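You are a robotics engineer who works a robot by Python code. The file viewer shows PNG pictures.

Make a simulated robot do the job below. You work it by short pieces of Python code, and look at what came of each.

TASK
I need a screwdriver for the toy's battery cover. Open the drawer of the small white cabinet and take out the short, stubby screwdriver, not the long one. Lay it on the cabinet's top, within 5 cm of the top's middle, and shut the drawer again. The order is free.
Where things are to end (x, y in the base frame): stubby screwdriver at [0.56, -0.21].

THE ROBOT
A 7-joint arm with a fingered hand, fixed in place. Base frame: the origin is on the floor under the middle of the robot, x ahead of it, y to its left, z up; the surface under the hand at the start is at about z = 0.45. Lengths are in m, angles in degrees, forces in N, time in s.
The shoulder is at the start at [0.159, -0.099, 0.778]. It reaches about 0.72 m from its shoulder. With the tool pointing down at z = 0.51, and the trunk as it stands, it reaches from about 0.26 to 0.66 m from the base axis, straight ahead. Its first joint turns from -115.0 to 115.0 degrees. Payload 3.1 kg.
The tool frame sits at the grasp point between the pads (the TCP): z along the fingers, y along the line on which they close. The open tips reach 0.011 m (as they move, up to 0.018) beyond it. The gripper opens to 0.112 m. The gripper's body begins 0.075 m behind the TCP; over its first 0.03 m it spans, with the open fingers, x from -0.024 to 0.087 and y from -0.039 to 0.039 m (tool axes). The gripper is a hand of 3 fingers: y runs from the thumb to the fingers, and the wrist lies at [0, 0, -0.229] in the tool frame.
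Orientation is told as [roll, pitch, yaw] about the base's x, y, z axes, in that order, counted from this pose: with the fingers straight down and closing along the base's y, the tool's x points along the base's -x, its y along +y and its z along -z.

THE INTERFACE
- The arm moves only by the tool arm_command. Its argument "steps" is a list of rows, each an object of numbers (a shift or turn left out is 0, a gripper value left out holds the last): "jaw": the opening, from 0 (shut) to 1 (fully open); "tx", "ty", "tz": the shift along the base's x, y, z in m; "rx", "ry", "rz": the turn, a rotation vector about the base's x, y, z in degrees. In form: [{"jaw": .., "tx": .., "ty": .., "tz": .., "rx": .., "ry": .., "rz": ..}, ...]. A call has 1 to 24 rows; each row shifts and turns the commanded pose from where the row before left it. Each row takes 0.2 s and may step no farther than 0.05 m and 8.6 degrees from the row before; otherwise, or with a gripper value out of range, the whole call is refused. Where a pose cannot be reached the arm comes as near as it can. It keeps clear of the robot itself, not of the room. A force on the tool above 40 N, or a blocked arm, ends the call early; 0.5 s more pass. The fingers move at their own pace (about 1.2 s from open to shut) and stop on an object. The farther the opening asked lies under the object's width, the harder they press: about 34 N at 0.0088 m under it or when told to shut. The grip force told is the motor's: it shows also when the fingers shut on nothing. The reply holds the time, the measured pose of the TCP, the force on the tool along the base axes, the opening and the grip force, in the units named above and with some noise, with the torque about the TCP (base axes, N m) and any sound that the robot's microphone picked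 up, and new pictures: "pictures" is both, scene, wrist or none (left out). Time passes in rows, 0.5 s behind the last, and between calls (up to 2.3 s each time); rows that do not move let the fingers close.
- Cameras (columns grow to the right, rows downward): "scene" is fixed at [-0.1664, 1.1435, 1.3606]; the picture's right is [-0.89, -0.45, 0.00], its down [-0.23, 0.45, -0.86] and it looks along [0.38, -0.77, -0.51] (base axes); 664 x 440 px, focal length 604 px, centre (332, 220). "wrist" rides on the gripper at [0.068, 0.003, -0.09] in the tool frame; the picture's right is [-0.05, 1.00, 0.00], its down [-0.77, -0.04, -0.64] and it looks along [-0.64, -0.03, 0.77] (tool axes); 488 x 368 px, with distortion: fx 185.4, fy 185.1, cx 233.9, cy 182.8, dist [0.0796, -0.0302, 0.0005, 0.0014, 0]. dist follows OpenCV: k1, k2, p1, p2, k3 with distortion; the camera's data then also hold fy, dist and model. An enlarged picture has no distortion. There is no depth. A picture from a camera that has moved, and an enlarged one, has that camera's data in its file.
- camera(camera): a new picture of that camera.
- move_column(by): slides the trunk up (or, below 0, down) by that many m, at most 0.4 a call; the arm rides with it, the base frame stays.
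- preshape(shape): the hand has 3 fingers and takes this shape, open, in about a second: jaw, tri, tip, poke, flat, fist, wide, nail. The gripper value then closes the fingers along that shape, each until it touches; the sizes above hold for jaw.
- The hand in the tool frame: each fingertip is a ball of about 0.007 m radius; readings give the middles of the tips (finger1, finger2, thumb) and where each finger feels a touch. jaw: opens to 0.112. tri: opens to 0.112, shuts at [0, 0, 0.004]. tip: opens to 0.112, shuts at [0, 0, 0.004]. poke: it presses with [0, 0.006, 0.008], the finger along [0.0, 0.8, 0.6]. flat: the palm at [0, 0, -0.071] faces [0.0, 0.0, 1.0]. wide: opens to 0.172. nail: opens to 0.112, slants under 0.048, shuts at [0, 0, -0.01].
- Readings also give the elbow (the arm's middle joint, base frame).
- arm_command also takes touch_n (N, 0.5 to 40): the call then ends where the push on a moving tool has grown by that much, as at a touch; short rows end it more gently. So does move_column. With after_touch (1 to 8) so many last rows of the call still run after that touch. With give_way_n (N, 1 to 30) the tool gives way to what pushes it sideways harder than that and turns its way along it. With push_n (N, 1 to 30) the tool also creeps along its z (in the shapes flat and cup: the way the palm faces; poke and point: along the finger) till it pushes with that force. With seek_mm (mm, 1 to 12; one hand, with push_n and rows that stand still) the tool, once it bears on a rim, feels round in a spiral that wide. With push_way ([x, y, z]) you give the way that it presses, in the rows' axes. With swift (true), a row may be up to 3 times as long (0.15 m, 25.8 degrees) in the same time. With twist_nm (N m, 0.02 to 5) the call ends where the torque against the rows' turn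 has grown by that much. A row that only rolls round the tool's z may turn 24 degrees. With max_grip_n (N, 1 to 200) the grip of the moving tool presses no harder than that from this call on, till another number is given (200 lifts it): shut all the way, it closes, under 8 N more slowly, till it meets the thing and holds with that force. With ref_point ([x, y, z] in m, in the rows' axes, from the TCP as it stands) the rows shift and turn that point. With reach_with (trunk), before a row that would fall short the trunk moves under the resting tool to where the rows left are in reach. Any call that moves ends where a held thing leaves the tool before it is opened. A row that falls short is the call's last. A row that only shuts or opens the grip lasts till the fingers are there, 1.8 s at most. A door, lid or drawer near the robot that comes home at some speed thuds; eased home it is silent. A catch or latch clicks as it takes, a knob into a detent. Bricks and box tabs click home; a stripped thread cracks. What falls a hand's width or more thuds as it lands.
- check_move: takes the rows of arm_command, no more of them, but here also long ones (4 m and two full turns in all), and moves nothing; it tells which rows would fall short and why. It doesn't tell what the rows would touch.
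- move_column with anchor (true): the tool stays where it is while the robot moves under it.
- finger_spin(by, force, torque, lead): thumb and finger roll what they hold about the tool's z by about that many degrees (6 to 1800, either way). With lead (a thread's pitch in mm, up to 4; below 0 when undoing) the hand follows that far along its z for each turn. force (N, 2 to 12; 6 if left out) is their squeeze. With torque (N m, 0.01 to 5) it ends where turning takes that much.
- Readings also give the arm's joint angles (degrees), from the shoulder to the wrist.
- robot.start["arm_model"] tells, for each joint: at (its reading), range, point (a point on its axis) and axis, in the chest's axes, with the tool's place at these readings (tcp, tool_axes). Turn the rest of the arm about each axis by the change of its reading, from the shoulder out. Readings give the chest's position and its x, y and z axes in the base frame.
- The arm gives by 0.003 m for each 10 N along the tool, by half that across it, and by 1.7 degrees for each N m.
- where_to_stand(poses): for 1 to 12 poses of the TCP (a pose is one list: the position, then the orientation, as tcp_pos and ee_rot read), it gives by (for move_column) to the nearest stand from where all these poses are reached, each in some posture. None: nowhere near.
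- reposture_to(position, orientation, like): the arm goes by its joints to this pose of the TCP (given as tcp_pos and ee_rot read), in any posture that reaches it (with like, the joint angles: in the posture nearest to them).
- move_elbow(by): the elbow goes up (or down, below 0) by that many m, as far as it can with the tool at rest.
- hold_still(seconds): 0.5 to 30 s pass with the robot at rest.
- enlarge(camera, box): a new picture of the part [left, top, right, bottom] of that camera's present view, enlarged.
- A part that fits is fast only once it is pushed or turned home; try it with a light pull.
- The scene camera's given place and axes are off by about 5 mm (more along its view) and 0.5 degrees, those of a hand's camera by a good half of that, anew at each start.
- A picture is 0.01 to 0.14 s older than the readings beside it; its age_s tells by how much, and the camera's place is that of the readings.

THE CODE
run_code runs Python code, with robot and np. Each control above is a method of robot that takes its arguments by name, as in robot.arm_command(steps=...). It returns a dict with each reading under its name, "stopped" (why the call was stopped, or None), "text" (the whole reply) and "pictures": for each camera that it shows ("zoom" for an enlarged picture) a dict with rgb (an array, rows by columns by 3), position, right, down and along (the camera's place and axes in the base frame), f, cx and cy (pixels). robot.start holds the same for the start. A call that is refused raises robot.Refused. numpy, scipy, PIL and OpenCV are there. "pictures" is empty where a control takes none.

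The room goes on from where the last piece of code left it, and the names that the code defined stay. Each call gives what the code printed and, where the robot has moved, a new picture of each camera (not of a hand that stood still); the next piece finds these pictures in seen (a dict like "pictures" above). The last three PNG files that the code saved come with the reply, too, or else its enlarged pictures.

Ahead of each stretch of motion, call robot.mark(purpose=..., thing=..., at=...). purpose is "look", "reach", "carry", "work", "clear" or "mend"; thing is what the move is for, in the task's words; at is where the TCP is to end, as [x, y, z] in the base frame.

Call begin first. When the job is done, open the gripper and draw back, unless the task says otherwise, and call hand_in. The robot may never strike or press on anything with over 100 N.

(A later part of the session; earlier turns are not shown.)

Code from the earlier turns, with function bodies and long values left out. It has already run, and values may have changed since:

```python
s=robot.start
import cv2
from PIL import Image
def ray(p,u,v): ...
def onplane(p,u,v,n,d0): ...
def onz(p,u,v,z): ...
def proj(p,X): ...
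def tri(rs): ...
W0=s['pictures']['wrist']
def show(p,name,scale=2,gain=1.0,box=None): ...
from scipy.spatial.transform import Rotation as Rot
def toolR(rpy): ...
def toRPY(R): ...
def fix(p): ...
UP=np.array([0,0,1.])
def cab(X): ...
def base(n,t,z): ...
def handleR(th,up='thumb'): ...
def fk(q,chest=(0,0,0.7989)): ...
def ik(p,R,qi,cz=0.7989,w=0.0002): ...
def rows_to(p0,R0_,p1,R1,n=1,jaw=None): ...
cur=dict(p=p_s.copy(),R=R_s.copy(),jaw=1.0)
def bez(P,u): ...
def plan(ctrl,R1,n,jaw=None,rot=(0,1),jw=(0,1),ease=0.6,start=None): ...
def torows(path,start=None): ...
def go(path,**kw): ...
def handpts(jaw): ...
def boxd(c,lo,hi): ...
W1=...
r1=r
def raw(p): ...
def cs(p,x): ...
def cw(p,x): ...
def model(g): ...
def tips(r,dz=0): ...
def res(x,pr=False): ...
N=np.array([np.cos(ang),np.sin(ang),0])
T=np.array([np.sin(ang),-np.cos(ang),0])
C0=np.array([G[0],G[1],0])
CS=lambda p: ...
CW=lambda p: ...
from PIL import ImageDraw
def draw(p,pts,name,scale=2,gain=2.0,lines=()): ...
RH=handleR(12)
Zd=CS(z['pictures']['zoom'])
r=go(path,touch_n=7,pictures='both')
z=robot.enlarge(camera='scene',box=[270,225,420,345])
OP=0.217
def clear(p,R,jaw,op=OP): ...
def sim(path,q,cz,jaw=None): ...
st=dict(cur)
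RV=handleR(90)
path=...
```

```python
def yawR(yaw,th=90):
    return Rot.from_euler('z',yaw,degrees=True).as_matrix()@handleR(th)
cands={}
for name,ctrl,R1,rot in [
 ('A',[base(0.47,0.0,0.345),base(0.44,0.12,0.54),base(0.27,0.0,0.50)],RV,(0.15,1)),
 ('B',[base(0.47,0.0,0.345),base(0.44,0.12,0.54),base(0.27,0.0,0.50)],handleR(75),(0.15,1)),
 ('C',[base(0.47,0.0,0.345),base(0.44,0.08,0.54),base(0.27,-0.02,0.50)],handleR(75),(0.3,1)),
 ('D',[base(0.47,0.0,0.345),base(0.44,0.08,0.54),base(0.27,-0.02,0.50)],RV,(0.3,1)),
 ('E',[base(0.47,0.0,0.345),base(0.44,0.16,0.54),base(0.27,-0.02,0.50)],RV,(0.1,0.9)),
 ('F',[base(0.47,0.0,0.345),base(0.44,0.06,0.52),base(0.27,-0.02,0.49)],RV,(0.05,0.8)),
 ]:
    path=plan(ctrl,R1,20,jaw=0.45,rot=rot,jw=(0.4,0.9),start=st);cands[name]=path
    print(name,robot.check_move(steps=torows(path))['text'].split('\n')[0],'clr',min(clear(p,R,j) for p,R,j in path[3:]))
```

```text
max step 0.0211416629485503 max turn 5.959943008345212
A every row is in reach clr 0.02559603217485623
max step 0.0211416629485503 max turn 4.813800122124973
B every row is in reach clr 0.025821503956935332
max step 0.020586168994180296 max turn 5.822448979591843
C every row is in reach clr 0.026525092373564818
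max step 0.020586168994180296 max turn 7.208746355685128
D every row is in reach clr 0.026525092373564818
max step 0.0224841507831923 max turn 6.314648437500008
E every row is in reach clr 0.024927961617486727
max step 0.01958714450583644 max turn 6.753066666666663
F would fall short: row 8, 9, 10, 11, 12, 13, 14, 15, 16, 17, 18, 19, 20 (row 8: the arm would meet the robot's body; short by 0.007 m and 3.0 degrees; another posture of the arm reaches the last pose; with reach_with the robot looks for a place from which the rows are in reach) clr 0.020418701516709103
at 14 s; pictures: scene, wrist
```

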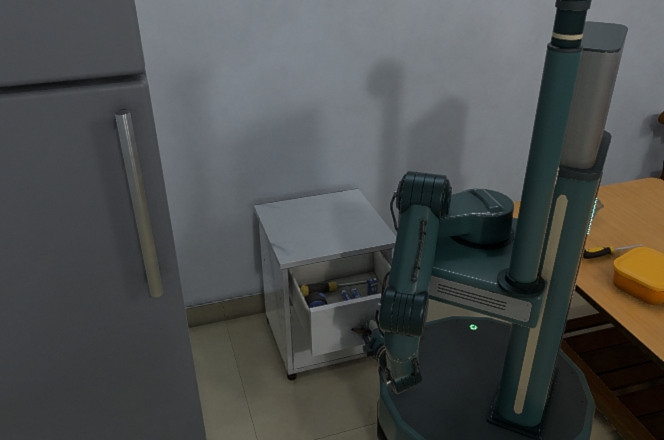

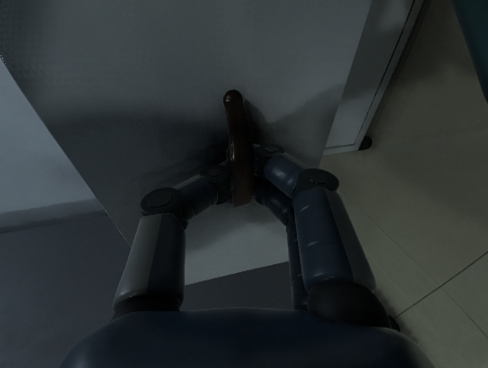

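```python
path=plan([base(0.47,0.0,0.345),base(0.44,0.10,0.54),base(0.28,-0.02,0.495)],handleR(82),20,jaw=0.45,rot=(0.25,1),jw=(0.4,0.9),start=st)
chk=robot.check_move(steps=torows(path))['text'];print(chk,min(clear(p,R,j) for p,R,j in path[3:]))
if chk.startswith('every'):
    robot.mark(purpose='clear',thing='drawer handle',at=[float(x) for x in path[3][0]])
    r=robot.arm_command(steps=[{'jaw':0.35}]);cur['jaw']=0.35;print(r['gripper_width'],r['wrist_force'])
    robot.mark(purpose='reach',thing='stubby screwdriver',at=[float(x) for x in path[-1][0]])
    r=go(path,pictures='both');r2=r
    W2=r['pictures']['wrist'];show(W2,'w2.png',2,1.8)
    z=robot.enlarge(camera='scene',box=[270,225,420,345]);Zd2=z['pictures']['zoom'];show(Zd2,'a.png',1.5,1.8)
```

```text
max step 0.020410611529034547 max turn 6.0604444444444505
every row is in reach
fingertips at the last pose, as now bent (base frame): [[0.341, -0.029, 0.495], [0.356, -0.015, 0.495], [0.349, -0.023, 0.496]] 0.02611454694054055
0.0475 [-1.8, 2.3, -0.7]
max step 0.020410611529034547 max turn 6.0604444444444505
t: 21.0
tcp_pos: [0.3491, -0.0231, 0.4932]
ee_rot: [-8.0, 0.1, 44.9]
wrist_force: [-0.5, 0.1, 0.1]
ft_torque: [-0.01, 0.01, 0.0]
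gripper_width: 0.0505
gripper_force: 0.1
shape: jaw
fingertips: [[0.0094, 0.0313, 0.0046], [-0.0103, 0.0305, 0.0038], [0.0004, -0.0331, 0.0029]]
joint angles: [46.0, -76.5, 36.1, 144.6, -108.8, 8.3, 4.5]
elbow: [0.2974, -0.017, 0.945]
joints allow a turn about the tool's z of: [260.0, -200.0]
trunk travel left (down, up): [-0.36, 0.63]
chest position: [0.0007, 0.0009, 0.7778]
chest axes: [[1.0, 0.0, -0.0011], [0.0, 1.0, -0.0005], [0.0011, 0.0005, 1.0]]
cab [ 0.2815 -0.0205  0.4932]
at 21 s; pictures: scene, wrist, w2.png, a.png
```

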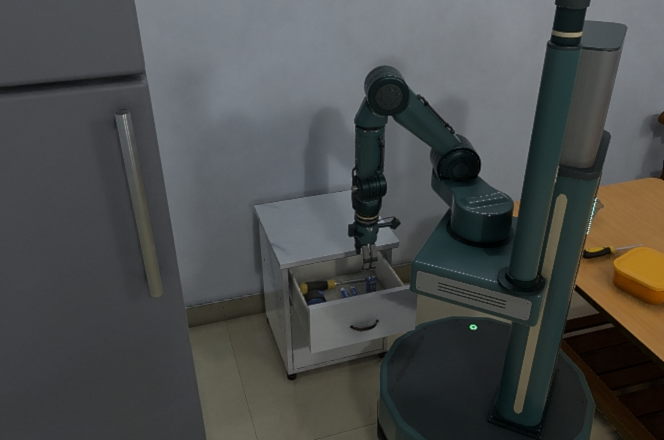

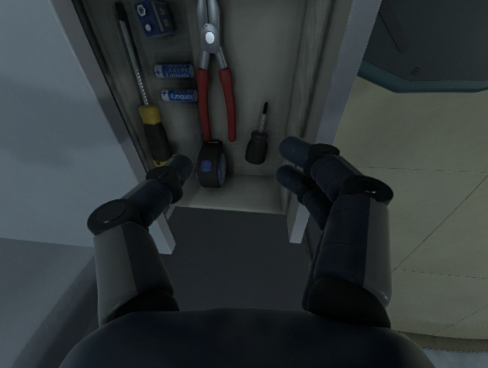

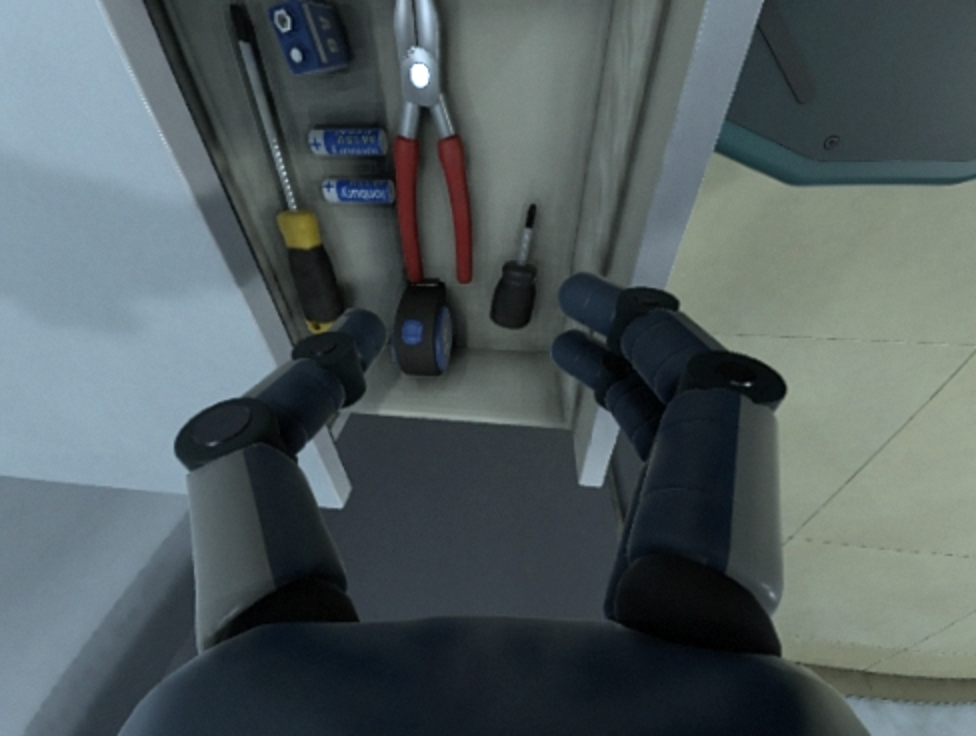

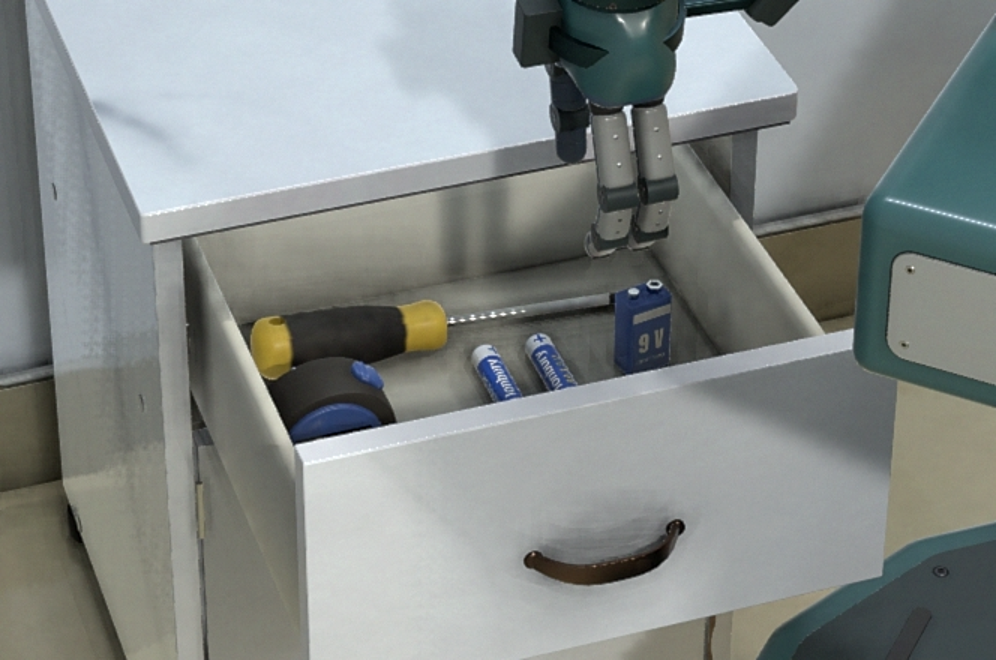

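```python
Za=robot.enlarge(camera='wrist',box=[190,90,320,220])['pictures']['zoom'];show(Za,'a.png',2,2.6)
Zb=robot.enlarge(camera='wrist',box=[110,0,260,115])['pictures']['zoom'];show(Zb,'b.png',2,2.6)
Zc=robot.enlarge(camera='scene',box=[295,265,385,325])['pictures']['zoom'];show(Zc,'c.png',1.5,2)
```

```text
at 21 s; pictures: a.png, b.png, c.png
```

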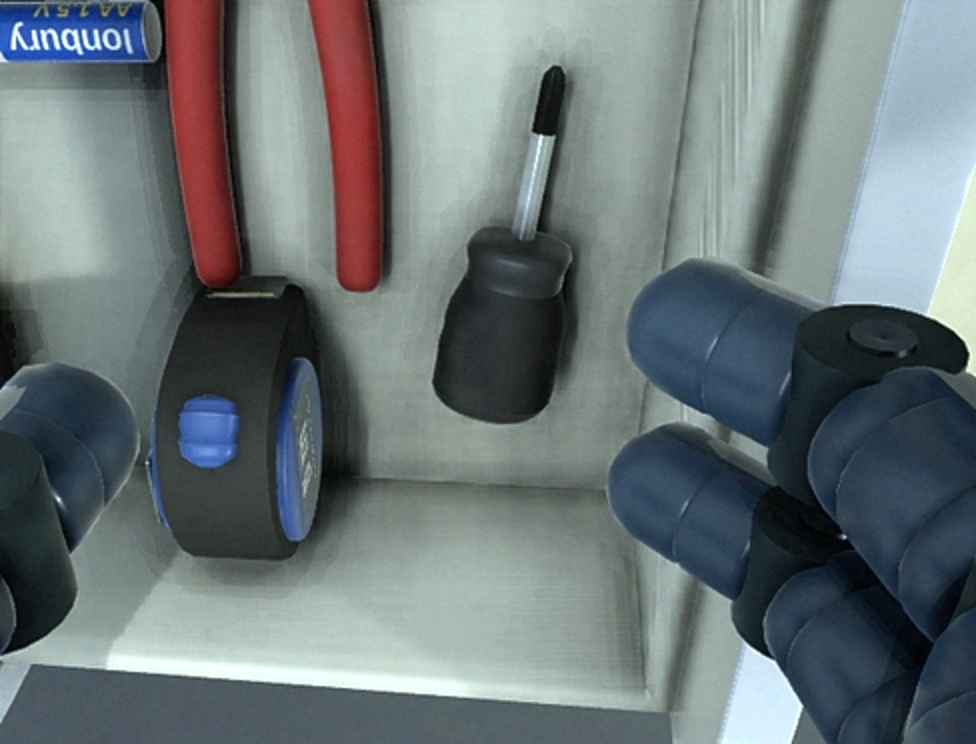

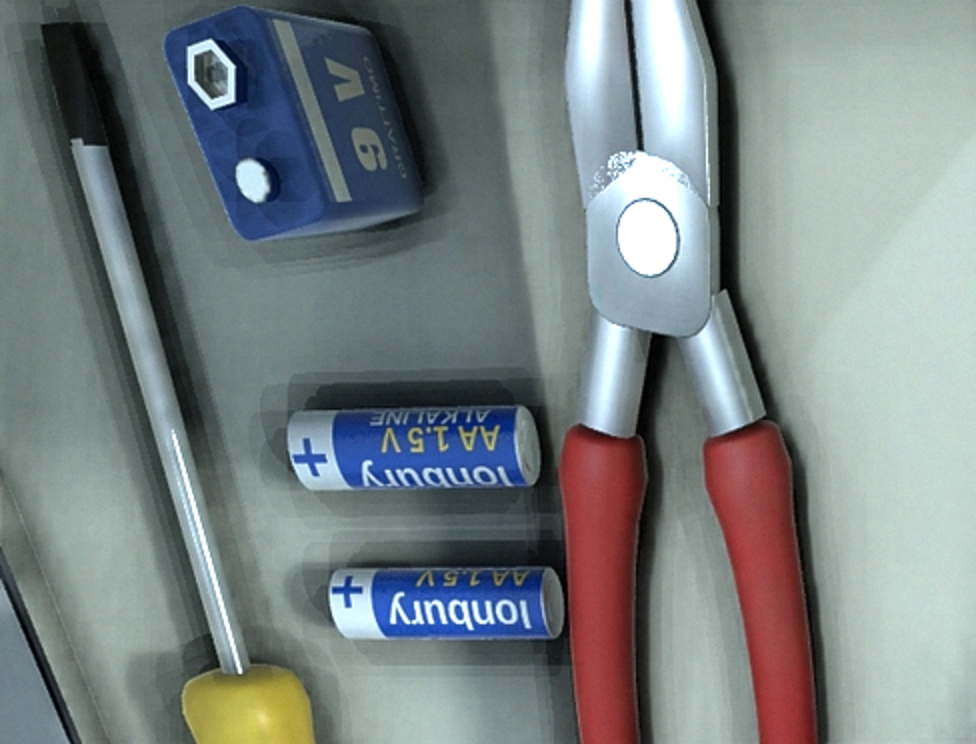

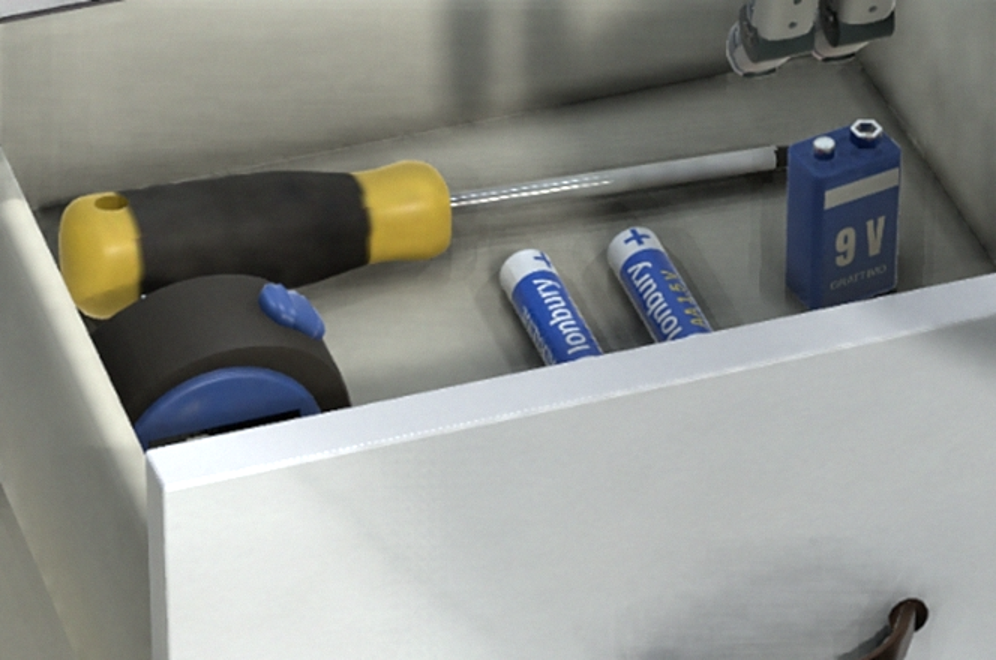

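```python
A,B,Cc,W2c,D2=CW(Za),CW(Zb),CS(Zc),CW(W2),CS(Zd2)
def t2(p,uv,sp,q,uv2,sq):
    X,e=tri([ray(p,uv[0]/sp,uv[1]/sp),ray(q,uv2[0]/sq,uv2[1]/sq)]);return cab(X),round(e[0],4)
print('9V hex',t2(B,(211,73),2,Cc,(866,129),1.5))
print('9V +',t2(B,(253,180),2,Cc,(823,145),1.5))
print('9V base',t2(B,(422,212),2,Cc,(808,311),1.5))
print('AA1 +',t2(B,(347,592),2,Cc,(541,257),1.5))
print('AA2 +',t2(B,(309,457),2,Cc,(637,237),1.5))
print('shaft end',t2(B,(90,145),2,Cc,(777,157),1.5))
print('tape button',t2(A,(208,432),2,Cc,(290,305),1.5))
print('front TL in',t2(W2c,(580,484),2,D2,(295,445),1.5),'out',t2(W2c,(601,487),2,D2,(303,463),1.5))
for zf in (0.30,0.305,0.31):
    print('floor',zf)
    for nm,uv,h in [('tip',(557,66),0.004),('shaft root',(524,236),0.012),('handle L',(436,370),0.014),('handle R',(560,375),0.014),('butt',(494,420),0.01),('wall left',(480,484),0),('wall front',(665,260),0),('wall front2',(697,10),0),('plier end',(358,290),0.006),('plier R',(383,200),0.006),('tape R',(322,440),0.028)]:
        print('  ',nm,cab(onz(A,uv[0]/2,uv[1]/2,zf+h)))
print('side top',cab(onz(A,300/2,685/2,0.392)),cab(onz(A,650/2,700/2,0.392)))
print('front top inner',cab(onz(A,835/2,290/2,0.428)),cab(onz(A,900/2,10/2,0.428)))
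```

```text
9V hex (array([ 0.171 , -0.0965,  0.3455]), 0.0002)
9V + (array([ 0.1731, -0.0838,  0.3447]), 0.0002)
9V base (array([ 0.1811, -0.0779,  0.2982]), 0.0004)
AA1 + (array([ 0.1528, -0.0141,  0.3105]), 0.0007)
AA2 + (array([ 0.1528, -0.0402,  0.3112]), 0.0002)
shaft end (array([ 0.1223, -0.0905,  0.3045]), 0.0003)
tape button (array([0.2144, 0.0724, 0.3602]), 0.0008)
front TL in (array([0.3401, 0.1429, 0.4279]), 0.0007) out (array([0.3535, 0.1431, 0.4281]), 0.0006)
floor 0.3
   tip [ 0.298  -0.0024  0.304 ]
   shaft root [0.2924 0.0379 0.312 ]
   handle L [0.2695 0.0783 0.314 ]
   handle R [0.3046 0.0783 0.314 ]
   butt [0.2865 0.0972 0.31  ]
   wall left [0.2825 0.1289 0.3   ]
   wall front [0.3307 0.0492 0.3   ]
   wall front2 [ 0.3297 -0.0139  0.3   ]
   plier end [0.2465 0.058  0.306 ]
   plier R [0.2545 0.0314 0.306 ]
   tape R [0.2375 0.095  0.328 ]
floor 0.305
   tip [ 0.298  -0.0039  0.309 ]
   shaft root [0.2925 0.0356 0.317 ]
   handle L [0.27   0.0753 0.319 ]
   handle R [0.3045 0.0753 0.319 ]
   butt [0.2866 0.0938 0.315 ]
   wall left [0.2827 0.1252 0.305 ]
   wall front [0.33   0.0469 0.305 ]
   wall front2 [ 0.3291 -0.0152  0.305 ]
   plier end [0.2474 0.0554 0.311 ]
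   plier R [0.2553 0.0293 0.311 ]
   tape R [0.2387 0.0914 0.333 ]
floor 0.31
   tip [ 0.2979 -0.0053  0.314 ]
   shaft root [0.2925 0.0334 0.322 ]
   handle L [0.2704 0.0723 0.324 ]
   handle R [0.3043 0.0722 0.324 ]
   butt [0.2868 0.0905 0.32  ]
   wall left [0.2829 0.1214 0.31  ]
   wall front [0.3294 0.0445 0.31  ]
   wall front2 [ 0.3285 -0.0164  0.31  ]
   plier end [0.2483 0.0528 0.316 ]
   plier R [0.256  0.0272 0.316 ]
   tape R [0.2398 0.0879 0.338 ]
side top [0.2407 0.1296 0.392 ] [0.331  0.1244 0.392 ]
front top inner [ 0.3395 -0.0071  0.428 ] [ 0.3387 -0.0454  0.428 ]
at 21 s; pictures: none, as the robot has not moved
```

```python
def totool(p,rr,uv,x):
    o,d=ray(CW(p),*uv);R=toolR(rr['ee_rot']);o=R.T@(o-np.array(rr['tcp_pos']));d=R.T@d
    return o+d*(x-o[0])/d[0]
print('open .112')
for nm,uv,x in [('th PIP',(114,212),.01),('th DIP',(119,173),.009),('f PIP',(376,189),.02),('f DIP',(362,151),.019)]: print(nm,totool(W0,s,uv,x))
print('open .045')
for nm,uv,x in [('th PIP',(114,212.5),.01),('th PIP out',(92,221),.01),('th DIP',(166,173),.009),('f PIP',(364,186),.02),('f PIP out',(388,193),.02),('f DIP',(319,149.5),.019),('f base out',(389,300),.018),('th base out',(100,320),.008)]: print(nm,totool(W1,r1,uv,x))
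print('open .05')
for nm,uv,x in [('th PIP',(110,213),.01),('th PIP out',(87.5,222),.01),('f PIP',(370,186),.02),('f PIP out',(394,193),.02)]: print(nm,totool(W2,r2,uv,x))
Ze=robot.enlarge(camera='scene',box=[335,200,410,280])['pictures']['zoom'];show(Ze,'a.png',1.5,2.2)
# top-down map at handle height
def topmap(p,zz,name,nr=(0.17,0.37),tr=(-0.04,0.16),res=0.00022,gain=2.6):
    ns=np.arange(*nr,res);ts=np.arange(*tr,res);nn,tt=np.meshgrid(ns,ts)
    X=C0+nn[...,None]*N+tt[...,None]*T+zz*UP-p['position']
    c=np.stack([X@p['right'],X@p['down'],X@p['along']],-1)
    im=cv2.remap(p['rgb'],(p['cx']+p['f']*c[...,0]/c[...,2]-.5).astype(np.float32),(p['cy']+p['f']*c[...,1]/c[...,2]-.5).astype(np.float32),cv2.INTER_CUBIC)
    im=Image.fromarray(np.clip(im*float(gain),0,255).astype(np.uint8));d=ImageDraw.Draw(im)
    for n in np.arange(np.ceil(nr[0]*50)/50,nr[1],0.02):
        u=(n-nr[0])/res;d.line([(u,0),(u,im.height)],fill=(255,255,0));d.text((u+2,2),'%.2f'%n,fill=(255,0,0))
    for t in np.arange(np.ceil(tr[0]*50)/50,tr[1],0.02):
        v=(t-tr[0])/res;d.line([(0,v),(im.width,v)],fill=(255,255,0));d.text((2,v+2),'%.2f'%t,fill=(255,0,0))
    im.save(name)
topmap(A,0.314,'b.png')
for uv,zz in [((285,278),.305),((300,288),.31),((283,290),.34),((277,440),.36),((160,440),.36),((272,555),.34),((300,360),.345),((300,540),.32)]: print(uv,cab(onz(A,uv[0]/2,uv[1]/2,zz)))
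```

```text
open .112
th PIP [ 0.01   -0.0475 -0.0388]
th DIP [ 0.009  -0.0591 -0.0114]
f PIP [ 0.02    0.0455 -0.0414]
f DIP [ 0.019   0.0545 -0.0159]
open .045
th PIP [ 0.01   -0.0467 -0.0394]
th PIP out [ 0.01   -0.0527 -0.0432]
th DIP [ 0.009  -0.0347 -0.0132]
f PIP [ 0.02    0.043  -0.0401]
f PIP out [ 0.02    0.0481 -0.0437]
f DIP [ 0.019   0.0381 -0.0132]
f base out [ 0.018   0.0313 -0.073 ]
th base out [ 0.008  -0.0338 -0.073 ]
open .05
th PIP [ 0.01   -0.0478 -0.0405]
th PIP out [ 0.01   -0.0537 -0.0444]
f PIP [ 0.02    0.0444 -0.0406]
f PIP out [ 0.02    0.0494 -0.0441]
(285, 278) [0.2253 0.0554 0.305 ]
(300, 288) [0.2307 0.0559 0.31  ]
(283, 290) [0.2334 0.0412 0.34  ]
(277, 440) [0.2331 0.0731 0.36  ]
(160, 440) [0.2016 0.075  0.36  ]
(272, 555) [0.2217 0.1302 0.34  ]
(300, 360) [0.2373 0.0582 0.345 ]
(300, 540) [0.2257 0.1407 0.32  ]
at 21 s; pictures: a.png, b.png
```

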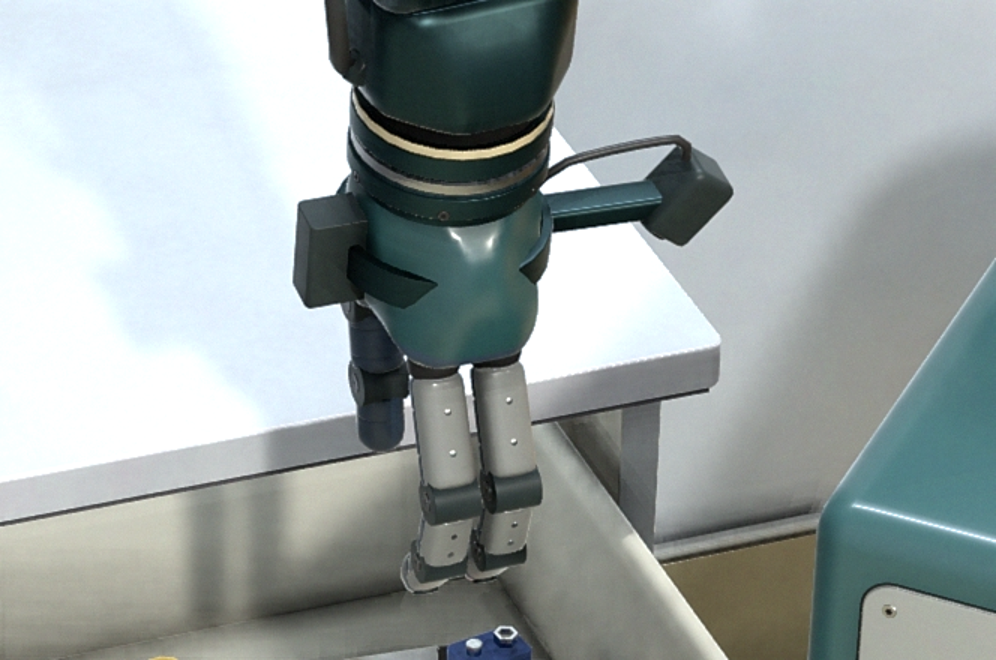

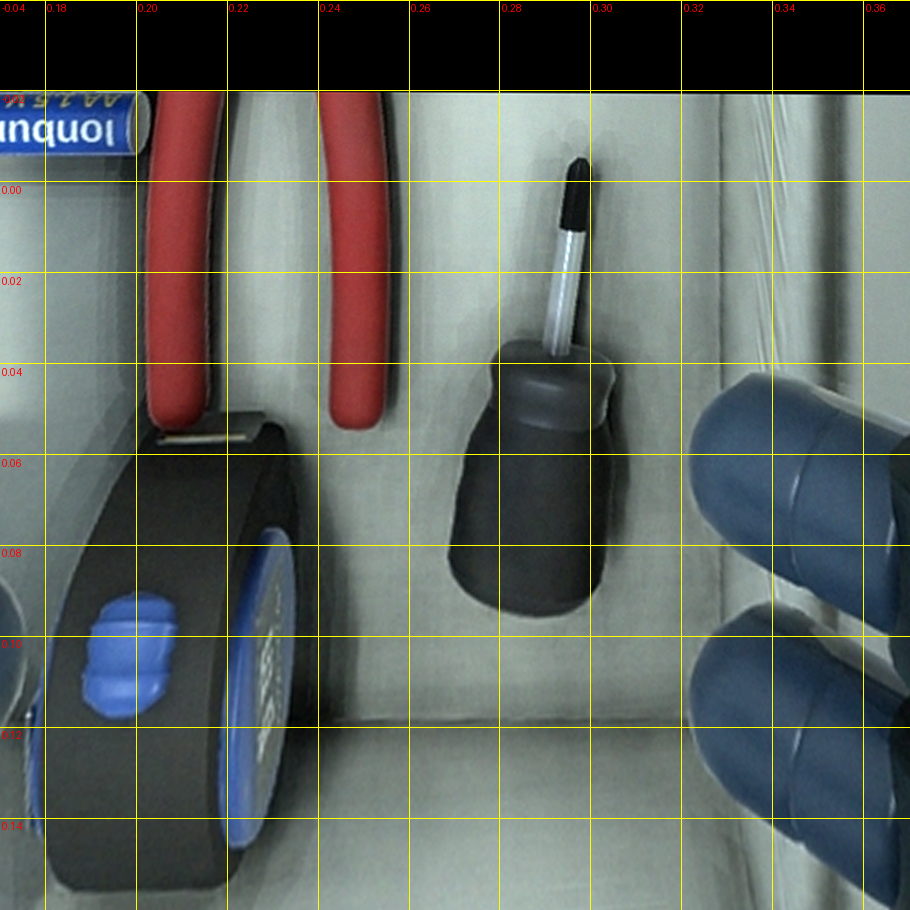

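```python
for uv in [(235,368),(150,420),(315,405),(225,335),(335,370),(350,405),(130,385)]:
    print(uv,cab(onplane(Cc,uv[0]/1.5,uv[1]/1.5,N,C0@N+0.234)))
def seg(a,b,ra,rb,n=5): return [(np.array(a)*(1-u)+np.array(b)*u,ra*(1-u)+rb*u) for u in np.linspace(0,1,n)]
def handsph(w):
    dw=w-0.045;S=[]
    for x,sg,dip in((0.01,1,0.038),(-0.01,1,0.038),(0,-1,0.0355)):
        tip=(x,sg*(w/2+0.007),0.005);D=(x,sg*(dip+dw*0.42),-0.013);P=(x,sg*(0.045+dw*0.23),-0.04);Bs=(x,sg*0.024,-0.075)
        S+=seg(tip,D,.007,.008,3)+seg(D,P,.008,.0092)+seg(P,Bs,.0092,.01)
        S+=[(np.array(P)+[dx,0,0],.009) for dx in(-.003,.003)]
    S+=[(np.array([x,y,zz]),.012) for x in(-.012,.012) for y in(-.027,.027) for zz in(-.087,-.11,-.13)]
    S+=[(np.array([x,y,zz]),.004) for x in(.056,.085) for y in(-.014,.02) for zz in(-.079,-.112)]
    S+=[(np.array([-.05,y,zz]),.004) for y in(-.02,.02) for zz in(-.10,-.14)]
    return np.array([a for a,b in S]),np.array([b for a,b in S])
def bd(c,lo,hi):
    d=np.maximum(np.array(lo)-c,c-np.array(hi));return np.linalg.norm(np.maximum(d,0),axis=1)+np.minimum(d.max(1),0)
def capd(c,a,b,r):
    a=np.array(a);b=np.array(b);u=np.clip((c-a)@(b-a)/((b-a)@(b-a)),0,1);return np.linalg.norm(c-a-u[:,None]*(b-a),axis=1)-r
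CB=np.column_stack([N,T,UP])
def obst(p,R,w):
    P,rad=handsph(w);c=(p+P@R.T-C0)@CB
    dr=np.hypot(c[:,1]-0.093,c[:,2]-0.328)-0.033;dn=np.abs(c[:,0]-0.219)-0.018
    tape=np.hypot(np.maximum(dr,0),np.maximum(dn,0))+np.minimum(np.maximum(dr,dn),0)
    tape=np.minimum(tape,bd(c,[.205,.056,.297],[.234,.09,.325]))
    o=dict(wall=np.minimum(bd(c,[.3295,-.14,.28],[.35,.14,.393]),bd(c,[.3395,-.145,.28],[.355,.145,.428])),tape=tape,
      plier=np.minimum(capd(c,[.2485,.052,.303],[.2485,-.02,.303],.0065),capd(c,[.209,.052,.303],[.209,-.02,.303],.0065)),floor=c[:,2]-0.297,left=bd(c,[.1,.127,.28],[.34,.14,.393]),top=bd(c,[-.17,-.173,.43],[.171,.173,.448]))
    return {k:round(float((v-rad).min()),4) for k,v in o.items()}
def graspR(phi,al,be):
    # phi: closing axis from N toward T; al: wrist leans to -y side; be: wrist leans to +x (camera) side
    R=Rot.from_euler('z',-phi,degrees=True).as_matrix()@handleR(90)
    return R@Rot.from_euler('x',-al,degrees=True).as_matrix()@Rot.from_euler('y',-be,degrees=True).as_matrix()
R=graspR(10,15,10);print(CB.T@R)
out=[]
for t in (0.062,0.066,0.07):
  for phi in (7,12,17,22,27):
    for al in (8,12,15,18,21):
      for be in (0,6,12,18):
        R=graspR(phi,al,be);ax=base(0.287-0.115*(t-0.073),t,0.3145);p=ax-R[:,2]*0.005
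        o=obst(p,R,0.043);out.append((min(o['wall'],o['tape'],o['plier']+.001,o['floor']+.002),t,phi,al,be,o))
out.sort(key=lambda x:-x[0])
for o in out[:14]:print(o)
print([o for o in out if o[2]<=12 and o[4]<=12][:5])
```

```text
(235, 368) [0.234  0.0929 0.3609]
(150, 420) [0.234  0.1147 0.3505]
(315, 405) [0.234  0.0728 0.3446]
(225, 335) [0.234  0.0952 0.3715]
(335, 370) [0.234  0.0676 0.354 ]
(350, 405) [0.234  0.0639 0.3423]
(130, 385) [0.234  0.1194 0.3623]
[[ 0.2153  0.9513  0.2209]
 [-0.962   0.1677  0.2153]
 [-0.1677  0.2588 -0.9513]]
(0.0015, 0.07, 22, 18, 0, {'wall': 0.0019, 'tape': 0.0016, 'plier': 0.0005, 'floor': 0.0017, 'left': 0.0253, 'top': 0.0344})
(0.0014, 0.066, 27, 18, 0, {'wall': 0.0014, 'tape': 0.0093, 'plier': 0.0004, 'floor': 0.0017, 'left': 0.0275, 'top': 0.0332})
(0.0014, 0.07, 27, 18, 0, {'wall': 0.0019, 'tape': 0.0057, 'plier': 0.0004, 'floor': 0.0017, 'left': 0.0235, 'top': 0.0328})
(0.001, 0.062, 27, 18, 0, {'wall': 0.001, 'tape': 0.0123, 'plier': 0.0007, 'floor': 0.0017, 'left': 0.0315, 'top': 0.0337})
(0.001, 0.062, 27, 21, 6, {'wall': 0.001, 'tape': 0.0146, 'plier': -0.0, 'floor': 0.0003, 'left': 0.0371, 'top': 0.0332})
(0.0009, 0.062, 22, 18, 0, {'wall': 0.001, 'tape': 0.0086, 'plier': -0.0001, 'floor': 0.0017, 'left': 0.0323, 'top': 0.0354})
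(0.0007000000000000001, 0.062, 27, 21, 0, {'wall': 0.0035, 'tape': 0.0115, 'plier': -0.0003, 'floor': 0.0003, 'left': 0.0329, 'top': 0.0276})
(0.0007000000000000001, 0.066, 17, 18, 0, {'wall': 0.0017, 'tape': 0.0012, 'plier': -0.0003, 'floor': 0.0017, 'left': 0.0281, 'top': 0.0368})
(0.0007000000000000001, 0.066, 22, 18, 0, {'wall': 0.0014, 'tape': 0.0052, 'plier': -0.0003, 'floor': 0.0017, 'left': 0.0293, 'top': 0.0349})
(0.0006000000000000001, 0.066, 27, 21, 6, {'wall': 0.0015, 'tape': 0.0112, 'plier': -0.0004, 'floor': 0.0003, 'left': 0.0331, 'top': 0.0328})
(0.0006, 0.07, 12, 21, 18, {'wall': 0.0006, 'tape': 0.0022, 'plier': 0.0, 'floor': 0.0003, 'left': 0.0354, 'top': 0.0397})
(0.0005, 0.07, 17, 21, 12, {'wall': 0.0011, 'tape': 0.0034, 'plier': -0.0005, 'floor': 0.0003, 'left': 0.0331, 'top': 0.0369})
(0.0005, 0.07, 27, 21, 6, {'wall': 0.002, 'tape': 0.0081, 'plier': -0.0005, 'floor': 0.0003, 'left': 0.0291, 'top': 0.0323})
(0.0004000000000000001, 0.07, 22, 21, 0, {'wall': 0.0042, 'tape': 0.0013, 'plier': -0.0006, 'floor': 0.0003, 'left': 0.0264, 'top': 0.0281})
[(0.0003, 0.066, 12, 18, 6, {'wall': 0.0007, 'tape': 0.0003, 'plier': 0.0001, 'floor': 0.0017, 'left': 0.0353, 'top': 0.0392}), (0.00019999999999999998, 0.062, 7, 18, 12, {'wall': 0.0002, 'tape': 0.003, 'plier': -0.0008, 'floor': 0.0017, 'left': 0.0451, 'top': 0.0405}), (0.00019999999999999998, 0.062, 12, 18, 0, {'wall': 0.0017, 'tape': 0.0007, 'plier': -0.0008, 'floor': 0.0017, 'left': 0.0268, 'top': 0.0368}), (0.00010000000000000005, 0.062, 12, 18, 6, {'wall': 0.0003, 'tape': 0.004, 'plier': -0.0009, 'floor': 0.0017, 'left': 0.0388, 'top': 0.0396}), (0.0, 0.062, 7, 18, 6, {'wall': 0.0014, 'tape': 0.0, 'plier': -0.0004, 'floor': 0.0017, 'left': 0.0344, 'top': 0.0385})]
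at 21 s; pictures: none, as the robot has not moved
```

```python
TP=dict(t=0.094,z=0.333,r=0.035,n=0.218,h=0.018)
def obst(p,R,w):
    P,rad=handsph(w);c=(p+P@R.T-C0)@CB
    dr=np.hypot(c[:,1]-TP['t'],c[:,2]-TP['z'])-TP['r'];dn=np.abs(c[:,0]-TP['n'])-TP['h']
    tape=np.hypot(np.maximum(dr,0),np.maximum(dn,0))+np.minimum(np.maximum(dr,dn),0)
    tape=np.minimum(tape,bd(c,[.205,.056,.297],[.232,.09,.33]))
    o=dict(wall=np.minimum(bd(c,[.3295,-.14,.28],[.35,.14,.393]),bd(c,[.3395,-.145,.28],[.355,.145,.428])),tape=tape,
      plier=np.minimum(capd(c,[.2485,.052,.303],[.2485,-.02,.303],.0065),capd(c,[.209,.052,.303],[.209,-.02,.303],.0065)),floor=c[:,2]-0.297,left=bd(c,[.1,.127,.28],[.34,.14,.393]),top=bd(c,[-.17,-.173,.43],[.171,.173,.448]))
    return {k:round(float((v-rad).min()),4) for k,v in o.items()}
RG_=graspR(20,19,5);gp=base(0.288,0.064,0.315)-RG_[:,2]*0.005
print(obst(gp,RG_,0.043),cab(gp),toRPY(RG_))
pre=gp-RG_[:,2]*0.06
path=plan([gp-RG_[:,2]*0.15,pre],RG_,10,jaw=0.385,rot=(0,0.8),jw=(0,0.6),ease=0.8)
for p,R,j in path: print(cab(p),obst(p,R,j*.112))
chk=robot.check_move(steps=torows(path)+rows_to(pre,RG_,gp,RG_,3))['text'];print(chk)
if chk.startswith('every') and min(min(obst(p,R,j*.112).values()) for p,R,j in path)>0.006:
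    robot.mark(purpose='reach',thing='stubby screwdriver',at=[float(x) for x in gp])
    r=go(path,pictures='both');r3=r
    W3=r['pictures']['wrist'];show(W3,'w3.png',2,2.2)
    Zf=robot.enlarge(camera='wrist',box=[130,30,340,220])['pictures']['zoom'];show(Zf,'a.png',2,2.8)
```

```text
{'wall': 0.0005, 'tape': 0.0073, 'plier': -0.0004, 'floor': 0.0017, 'left': 0.0362, 'top': 0.037} [0.2866 0.063  0.3197] [19.0673 -4.727  23.0928]
[ 0.2771 -0.0154  0.492 ] {'wall': 0.0566, 'tape': 0.1504, 'plier': 0.1741, 'floor': 0.1793, 'left': 0.1528, 'top': 0.0785}
[ 0.2721 -0.0068  0.4855] {'wall': 0.055, 'tape': 0.1393, 'plier': 0.166, 'floor': 0.1744, 'left': 0.142, 'top': 0.0709}
[0.2666 0.0044 0.4752] {'wall': 0.0522, 'tape': 0.1235, 'plier': 0.1538, 'floor': 0.1659, 'left': 0.127, 'top': 0.062}
[0.2621 0.0163 0.4612] {'wall': 0.0481, 'tape': 0.1041, 'plier': 0.1378, 'floor': 0.1495, 'left': 0.1093, 'top': 0.0516}
[0.26   0.0273 0.4443] {'wall': 0.0439, 'tape': 0.0828, 'plier': 0.1188, 'floor': 0.1303, 'left': 0.0908, 'top': 0.0392}
[0.2603 0.0363 0.426 ] {'wall': 0.0398, 'tape': 0.0619, 'plier': 0.0986, 'floor': 0.1102, 'left': 0.074, 'top': 0.03}
[0.2625 0.0429 0.4085] {'wall': 0.0338, 'tape': 0.0437, 'plier': 0.0793, 'floor': 0.0912, 'left': 0.0611, 'top': 0.0311}
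[0.2656 0.0475 0.3933] {'wall': 0.0267, 'tape': 0.0302, 'plier': 0.0631, 'floor': 0.0753, 'left': 0.0533, 'top': 0.0346}
[0.2685 0.0502 0.3821] {'wall': 0.0219, 'tape': 0.0221, 'plier': 0.0517, 'floor': 0.0641, 'left': 0.0503, 'top': 0.0339}
[0.2701 0.0515 0.3762] {'wall': 0.0191, 'tape': 0.0187, 'plier': 0.0458, 'floor': 0.0582, 'left': 0.0489, 'top': 0.0349}
max step 0.02033492178097532 max turn 5.866927017205673
every row is in reach
fingertips at the last pose, as now bent (base frame): [[0.383, 0.063, 0.325], [0.401, 0.071, 0.327], [0.417, 0.012, 0.306]]
max step 0.02033492178097532 max turn 5.866927017205673
t: 23.3
tcp_pos: [0.4081, 0.0205, 0.3744]
ee_rot: [19.2, -5.0, 23.3]
wrist_force: [0.9, -0.2, -0.3]
ft_torque: [-0.01, -0.02, -0.03]
gripper_width: 0.0442
gripper_force: 0.0
shape: jaw
fingertips: [[0.0104, 0.0282, 0.004], [-0.01, 0.0282, 0.0046], [0.0001, -0.0303, 0.0034]]
joint angles: [54.4, -65.9, 72.7, 103.5, -97.8, -19.9, -4.1]
elbow: [0.3718, -0.0657, 0.8171]
joints allow a turn about the tool's z of: [220.0, -220.0]
trunk travel left (down, up): [-0.362, 0.628]
chest position: [0.0009, 0.0007, 0.7778]
chest axes: [[1.0, 0.0, -0.0014], [0.0, 1.0, -0.0002], [0.0014, 0.0002, 1.0]]
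cab [0.271  0.0521 0.3744]
at 23 s; pictures: scene, wrist, w3.png, a.png
```

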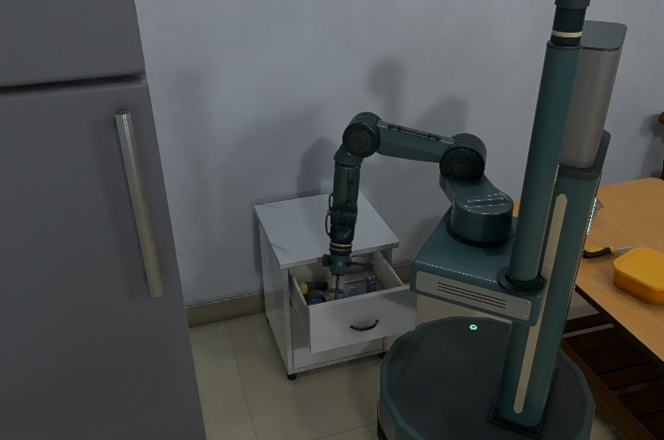

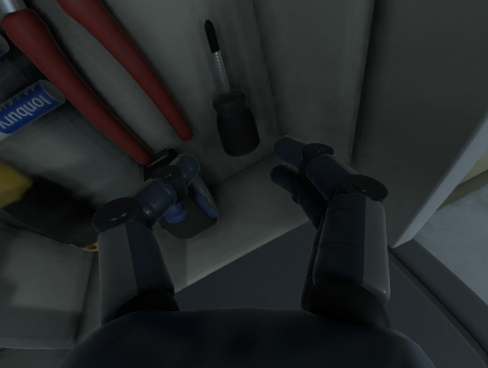

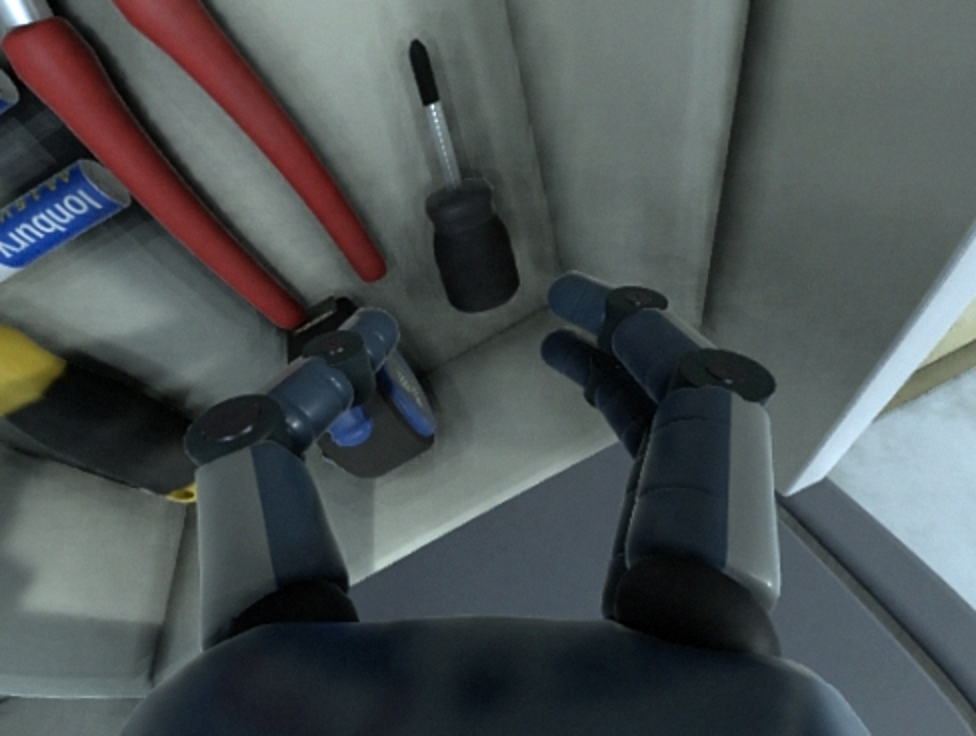

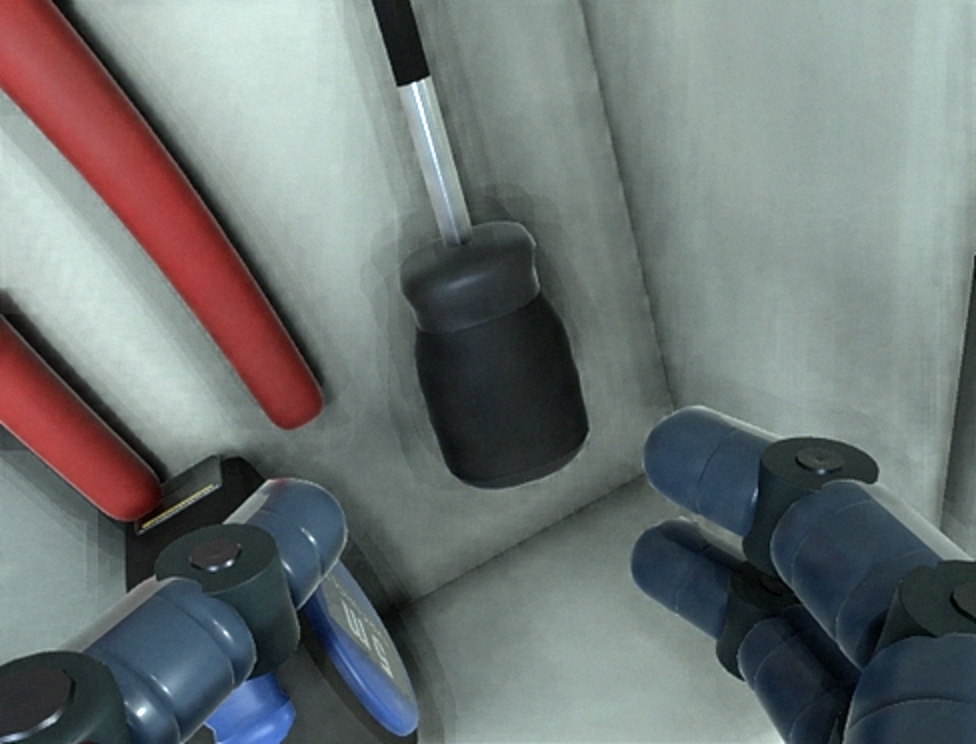

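```python
F=CW(Zf);W3c=CW(W3)
print('tip',t2(A,(557,66),2,W3c,(416,40),2))
print('black end',t2(A,(544,135),2,F,(413,82),2))
print('root',t2(A,(524,236),2,F,(457,240),2))
print('plier end',t2(A,(358,275),2,F,(295,405),2))
print('hook',t2(A,(278,294),2,F,(214,486),2),t2(A,(208,294),2,F,(142,528),2))
print('disc end',t2(A,(298,540),2,F,(404,733),2))
for uv in [(582,10),(625,200),(668,390),(600,500),(440,588)]: print('floor line',cab(onz(F,uv[0]/2,uv[1]/2,0.297)))
def circ(t,n,zz,rad): return [base(n+rad*np.cos(a),t,zz+rad*np.sin(a)) for a in np.linspace(0,2*np.pi,40)]
L=[(circ(t,0.287-0.115*(t-0.073),0.314,rad),c) for t,rad,c in[(0.042,0.013,'red'),(0.064,0.0165,'yellow'),(0.08,0.017,'lime')]]
draw(F,[],'a.png',2,2.8,L);draw(A,[],'b.png',2,2.8,L)
```

```text
tip (array([ 0.2987, -0.0022,  0.3067]), 0.0012)
black end (array([0.2963, 0.0135, 0.3082]), 0.0007)
root (array([0.2925, 0.0382, 0.3129]), 0.0007)
plier end (array([0.2571, 0.0243, 0.3644]), 0.0001)
hook (array([0.2281, 0.0514, 0.3238]), 0.0007) (array([0.199 , 0.0671, 0.2958]), 0.001)
disc end (array([0.2334, 0.111 , 0.3544]), 0.0009)
floor line [0.3323 0.021  0.297 ]
floor line [0.3321 0.0569 0.297 ]
floor line [0.3319 0.1098 0.297 ]
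floor line [0.3043 0.1339 0.297 ]
floor line [0.2502 0.1335 0.297 ]
at 23 s; pictures: a.png, b.png
```

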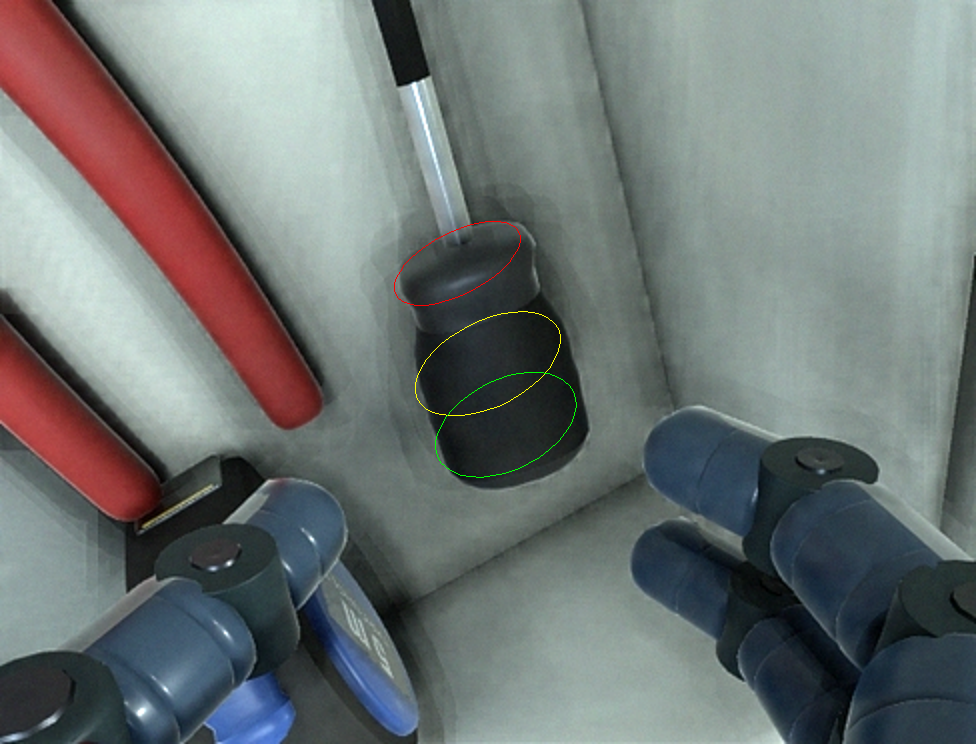

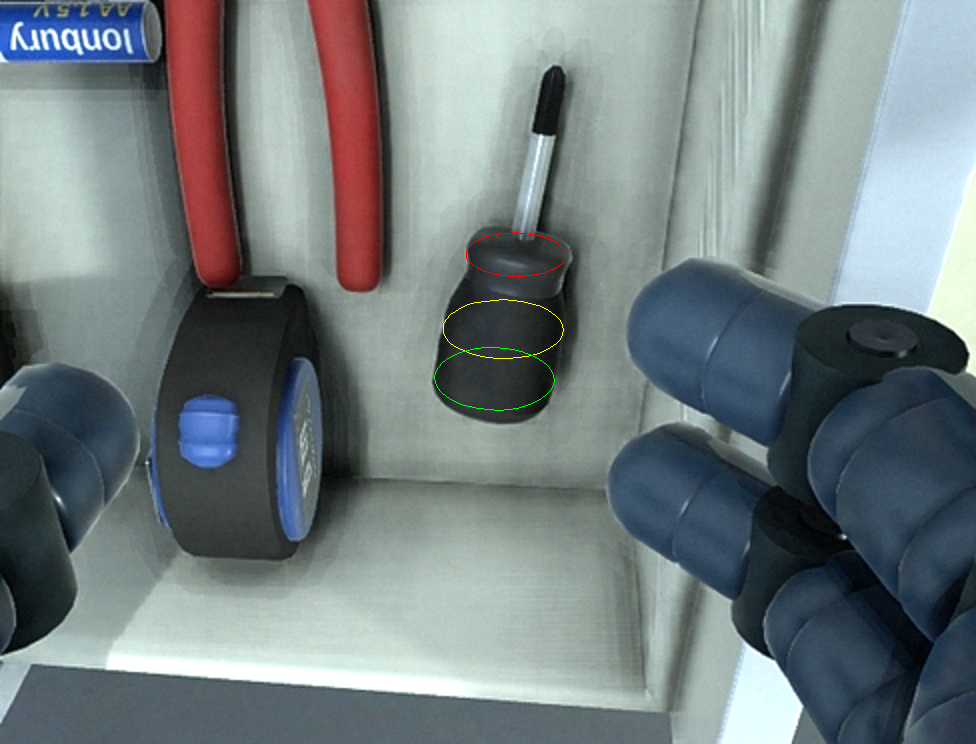

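```python
gp=base(0.2878,0.065,0.3168)-RG_[:,2]*0.005
path=plan([gp],RG_,7,ease=0.3)
robot.mark(purpose='reach',thing='stubby screwdriver',at=[float(x) for x in gp])
r=go(path,touch_n=4,pictures='wrist')
show(r['pictures']['wrist'],'a.png',2,2.6)
if r['stopped'] is None:
    r=robot.arm_command(steps=[{'jaw':0.0}],max_grip_n=14,pictures='wrist');cur['jaw']=0.0;print(r['text']);print(cab(r['tcp_pos']))
    r4=r;show(r['pictures']['wrist'],'b.png',2,2.6)
```

```text
max step 0.009578288156418636 max turn 5.884997093019883e-16
t: 26.1
tcp_pos: [0.4062, 0.0404, 0.3209]
ee_rot: [19.1, -5.1, 23.2]
wrist_force: [-1.1, 1.0, 0.1]
ft_torque: [-0.03, 0.0, -0.02]
gripper_width: 0.0437
gripper_force: 0.1
shape: jaw
fingertips: [[0.0104, 0.0282, 0.004], [-0.01, 0.0282, 0.0046], [-0.0006, -0.0289, 0.003]]
touch: [-, -, [-0.0006, -0.0382, 0.0003]]
joint angles: [52.6, -68.1, 85.7, 91.6, -91.1, -19.5, -7.0]
elbow: [0.3745, -0.0487, 0.7624]
joints allow a turn about the tool's z of: [220.0, -230.0]
trunk travel left (down, up): [-0.354, 0.636]
chest position: [0.0008, 0.0008, 0.7778]
chest axes: [[1.0, 0.0, -0.0013], [0.0, 1.0, -0.0003], [0.0013, 0.0003, 1.0]]
cab [0.2864 0.0647 0.3209]
t: 27.2
tcp_pos: [0.4064, 0.0405, 0.3209]
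ee_rot: [19.1, -5.0, 23.3]
wrist_force: [-0.5, 0.4, 1.3]
mean force: [-0.14, 0.28, 0.04]
ft_torque: [0.0, -0.01, -0.01]
gripper_width: 0.0306
gripper_force: 9.1
shape: jaw
fingertips: [[0.0098, 0.019, 0.0048], [-0.0101, 0.0249, 0.0038], [0.0008, -0.0245, 0.0038]]
touch: [[0.0076, 0.0144, 0.004], -, [0.0001, -0.0181, 0.0048]]
joint angles: [52.6, -68.0, 85.7, 91.6, -91.2, -19.6, -7.0]
elbow: [0.3745, -0.0487, 0.7624]
joints allow a turn about the tool's z of: [220.0, -230.0]
trunk travel left (down, up): [-0.354, 0.636]
chest position: [0.0008, 0.0008, 0.7778]
chest axes: [[1.0, 0.0, -0.0013], [0.0, 1.0, -0.0003], [0.0013, 0.0003, 1.0]]
[0.2864 0.0649 0.3209]
at 27 s; pictures: scene, wrist, a.png, b.png
```

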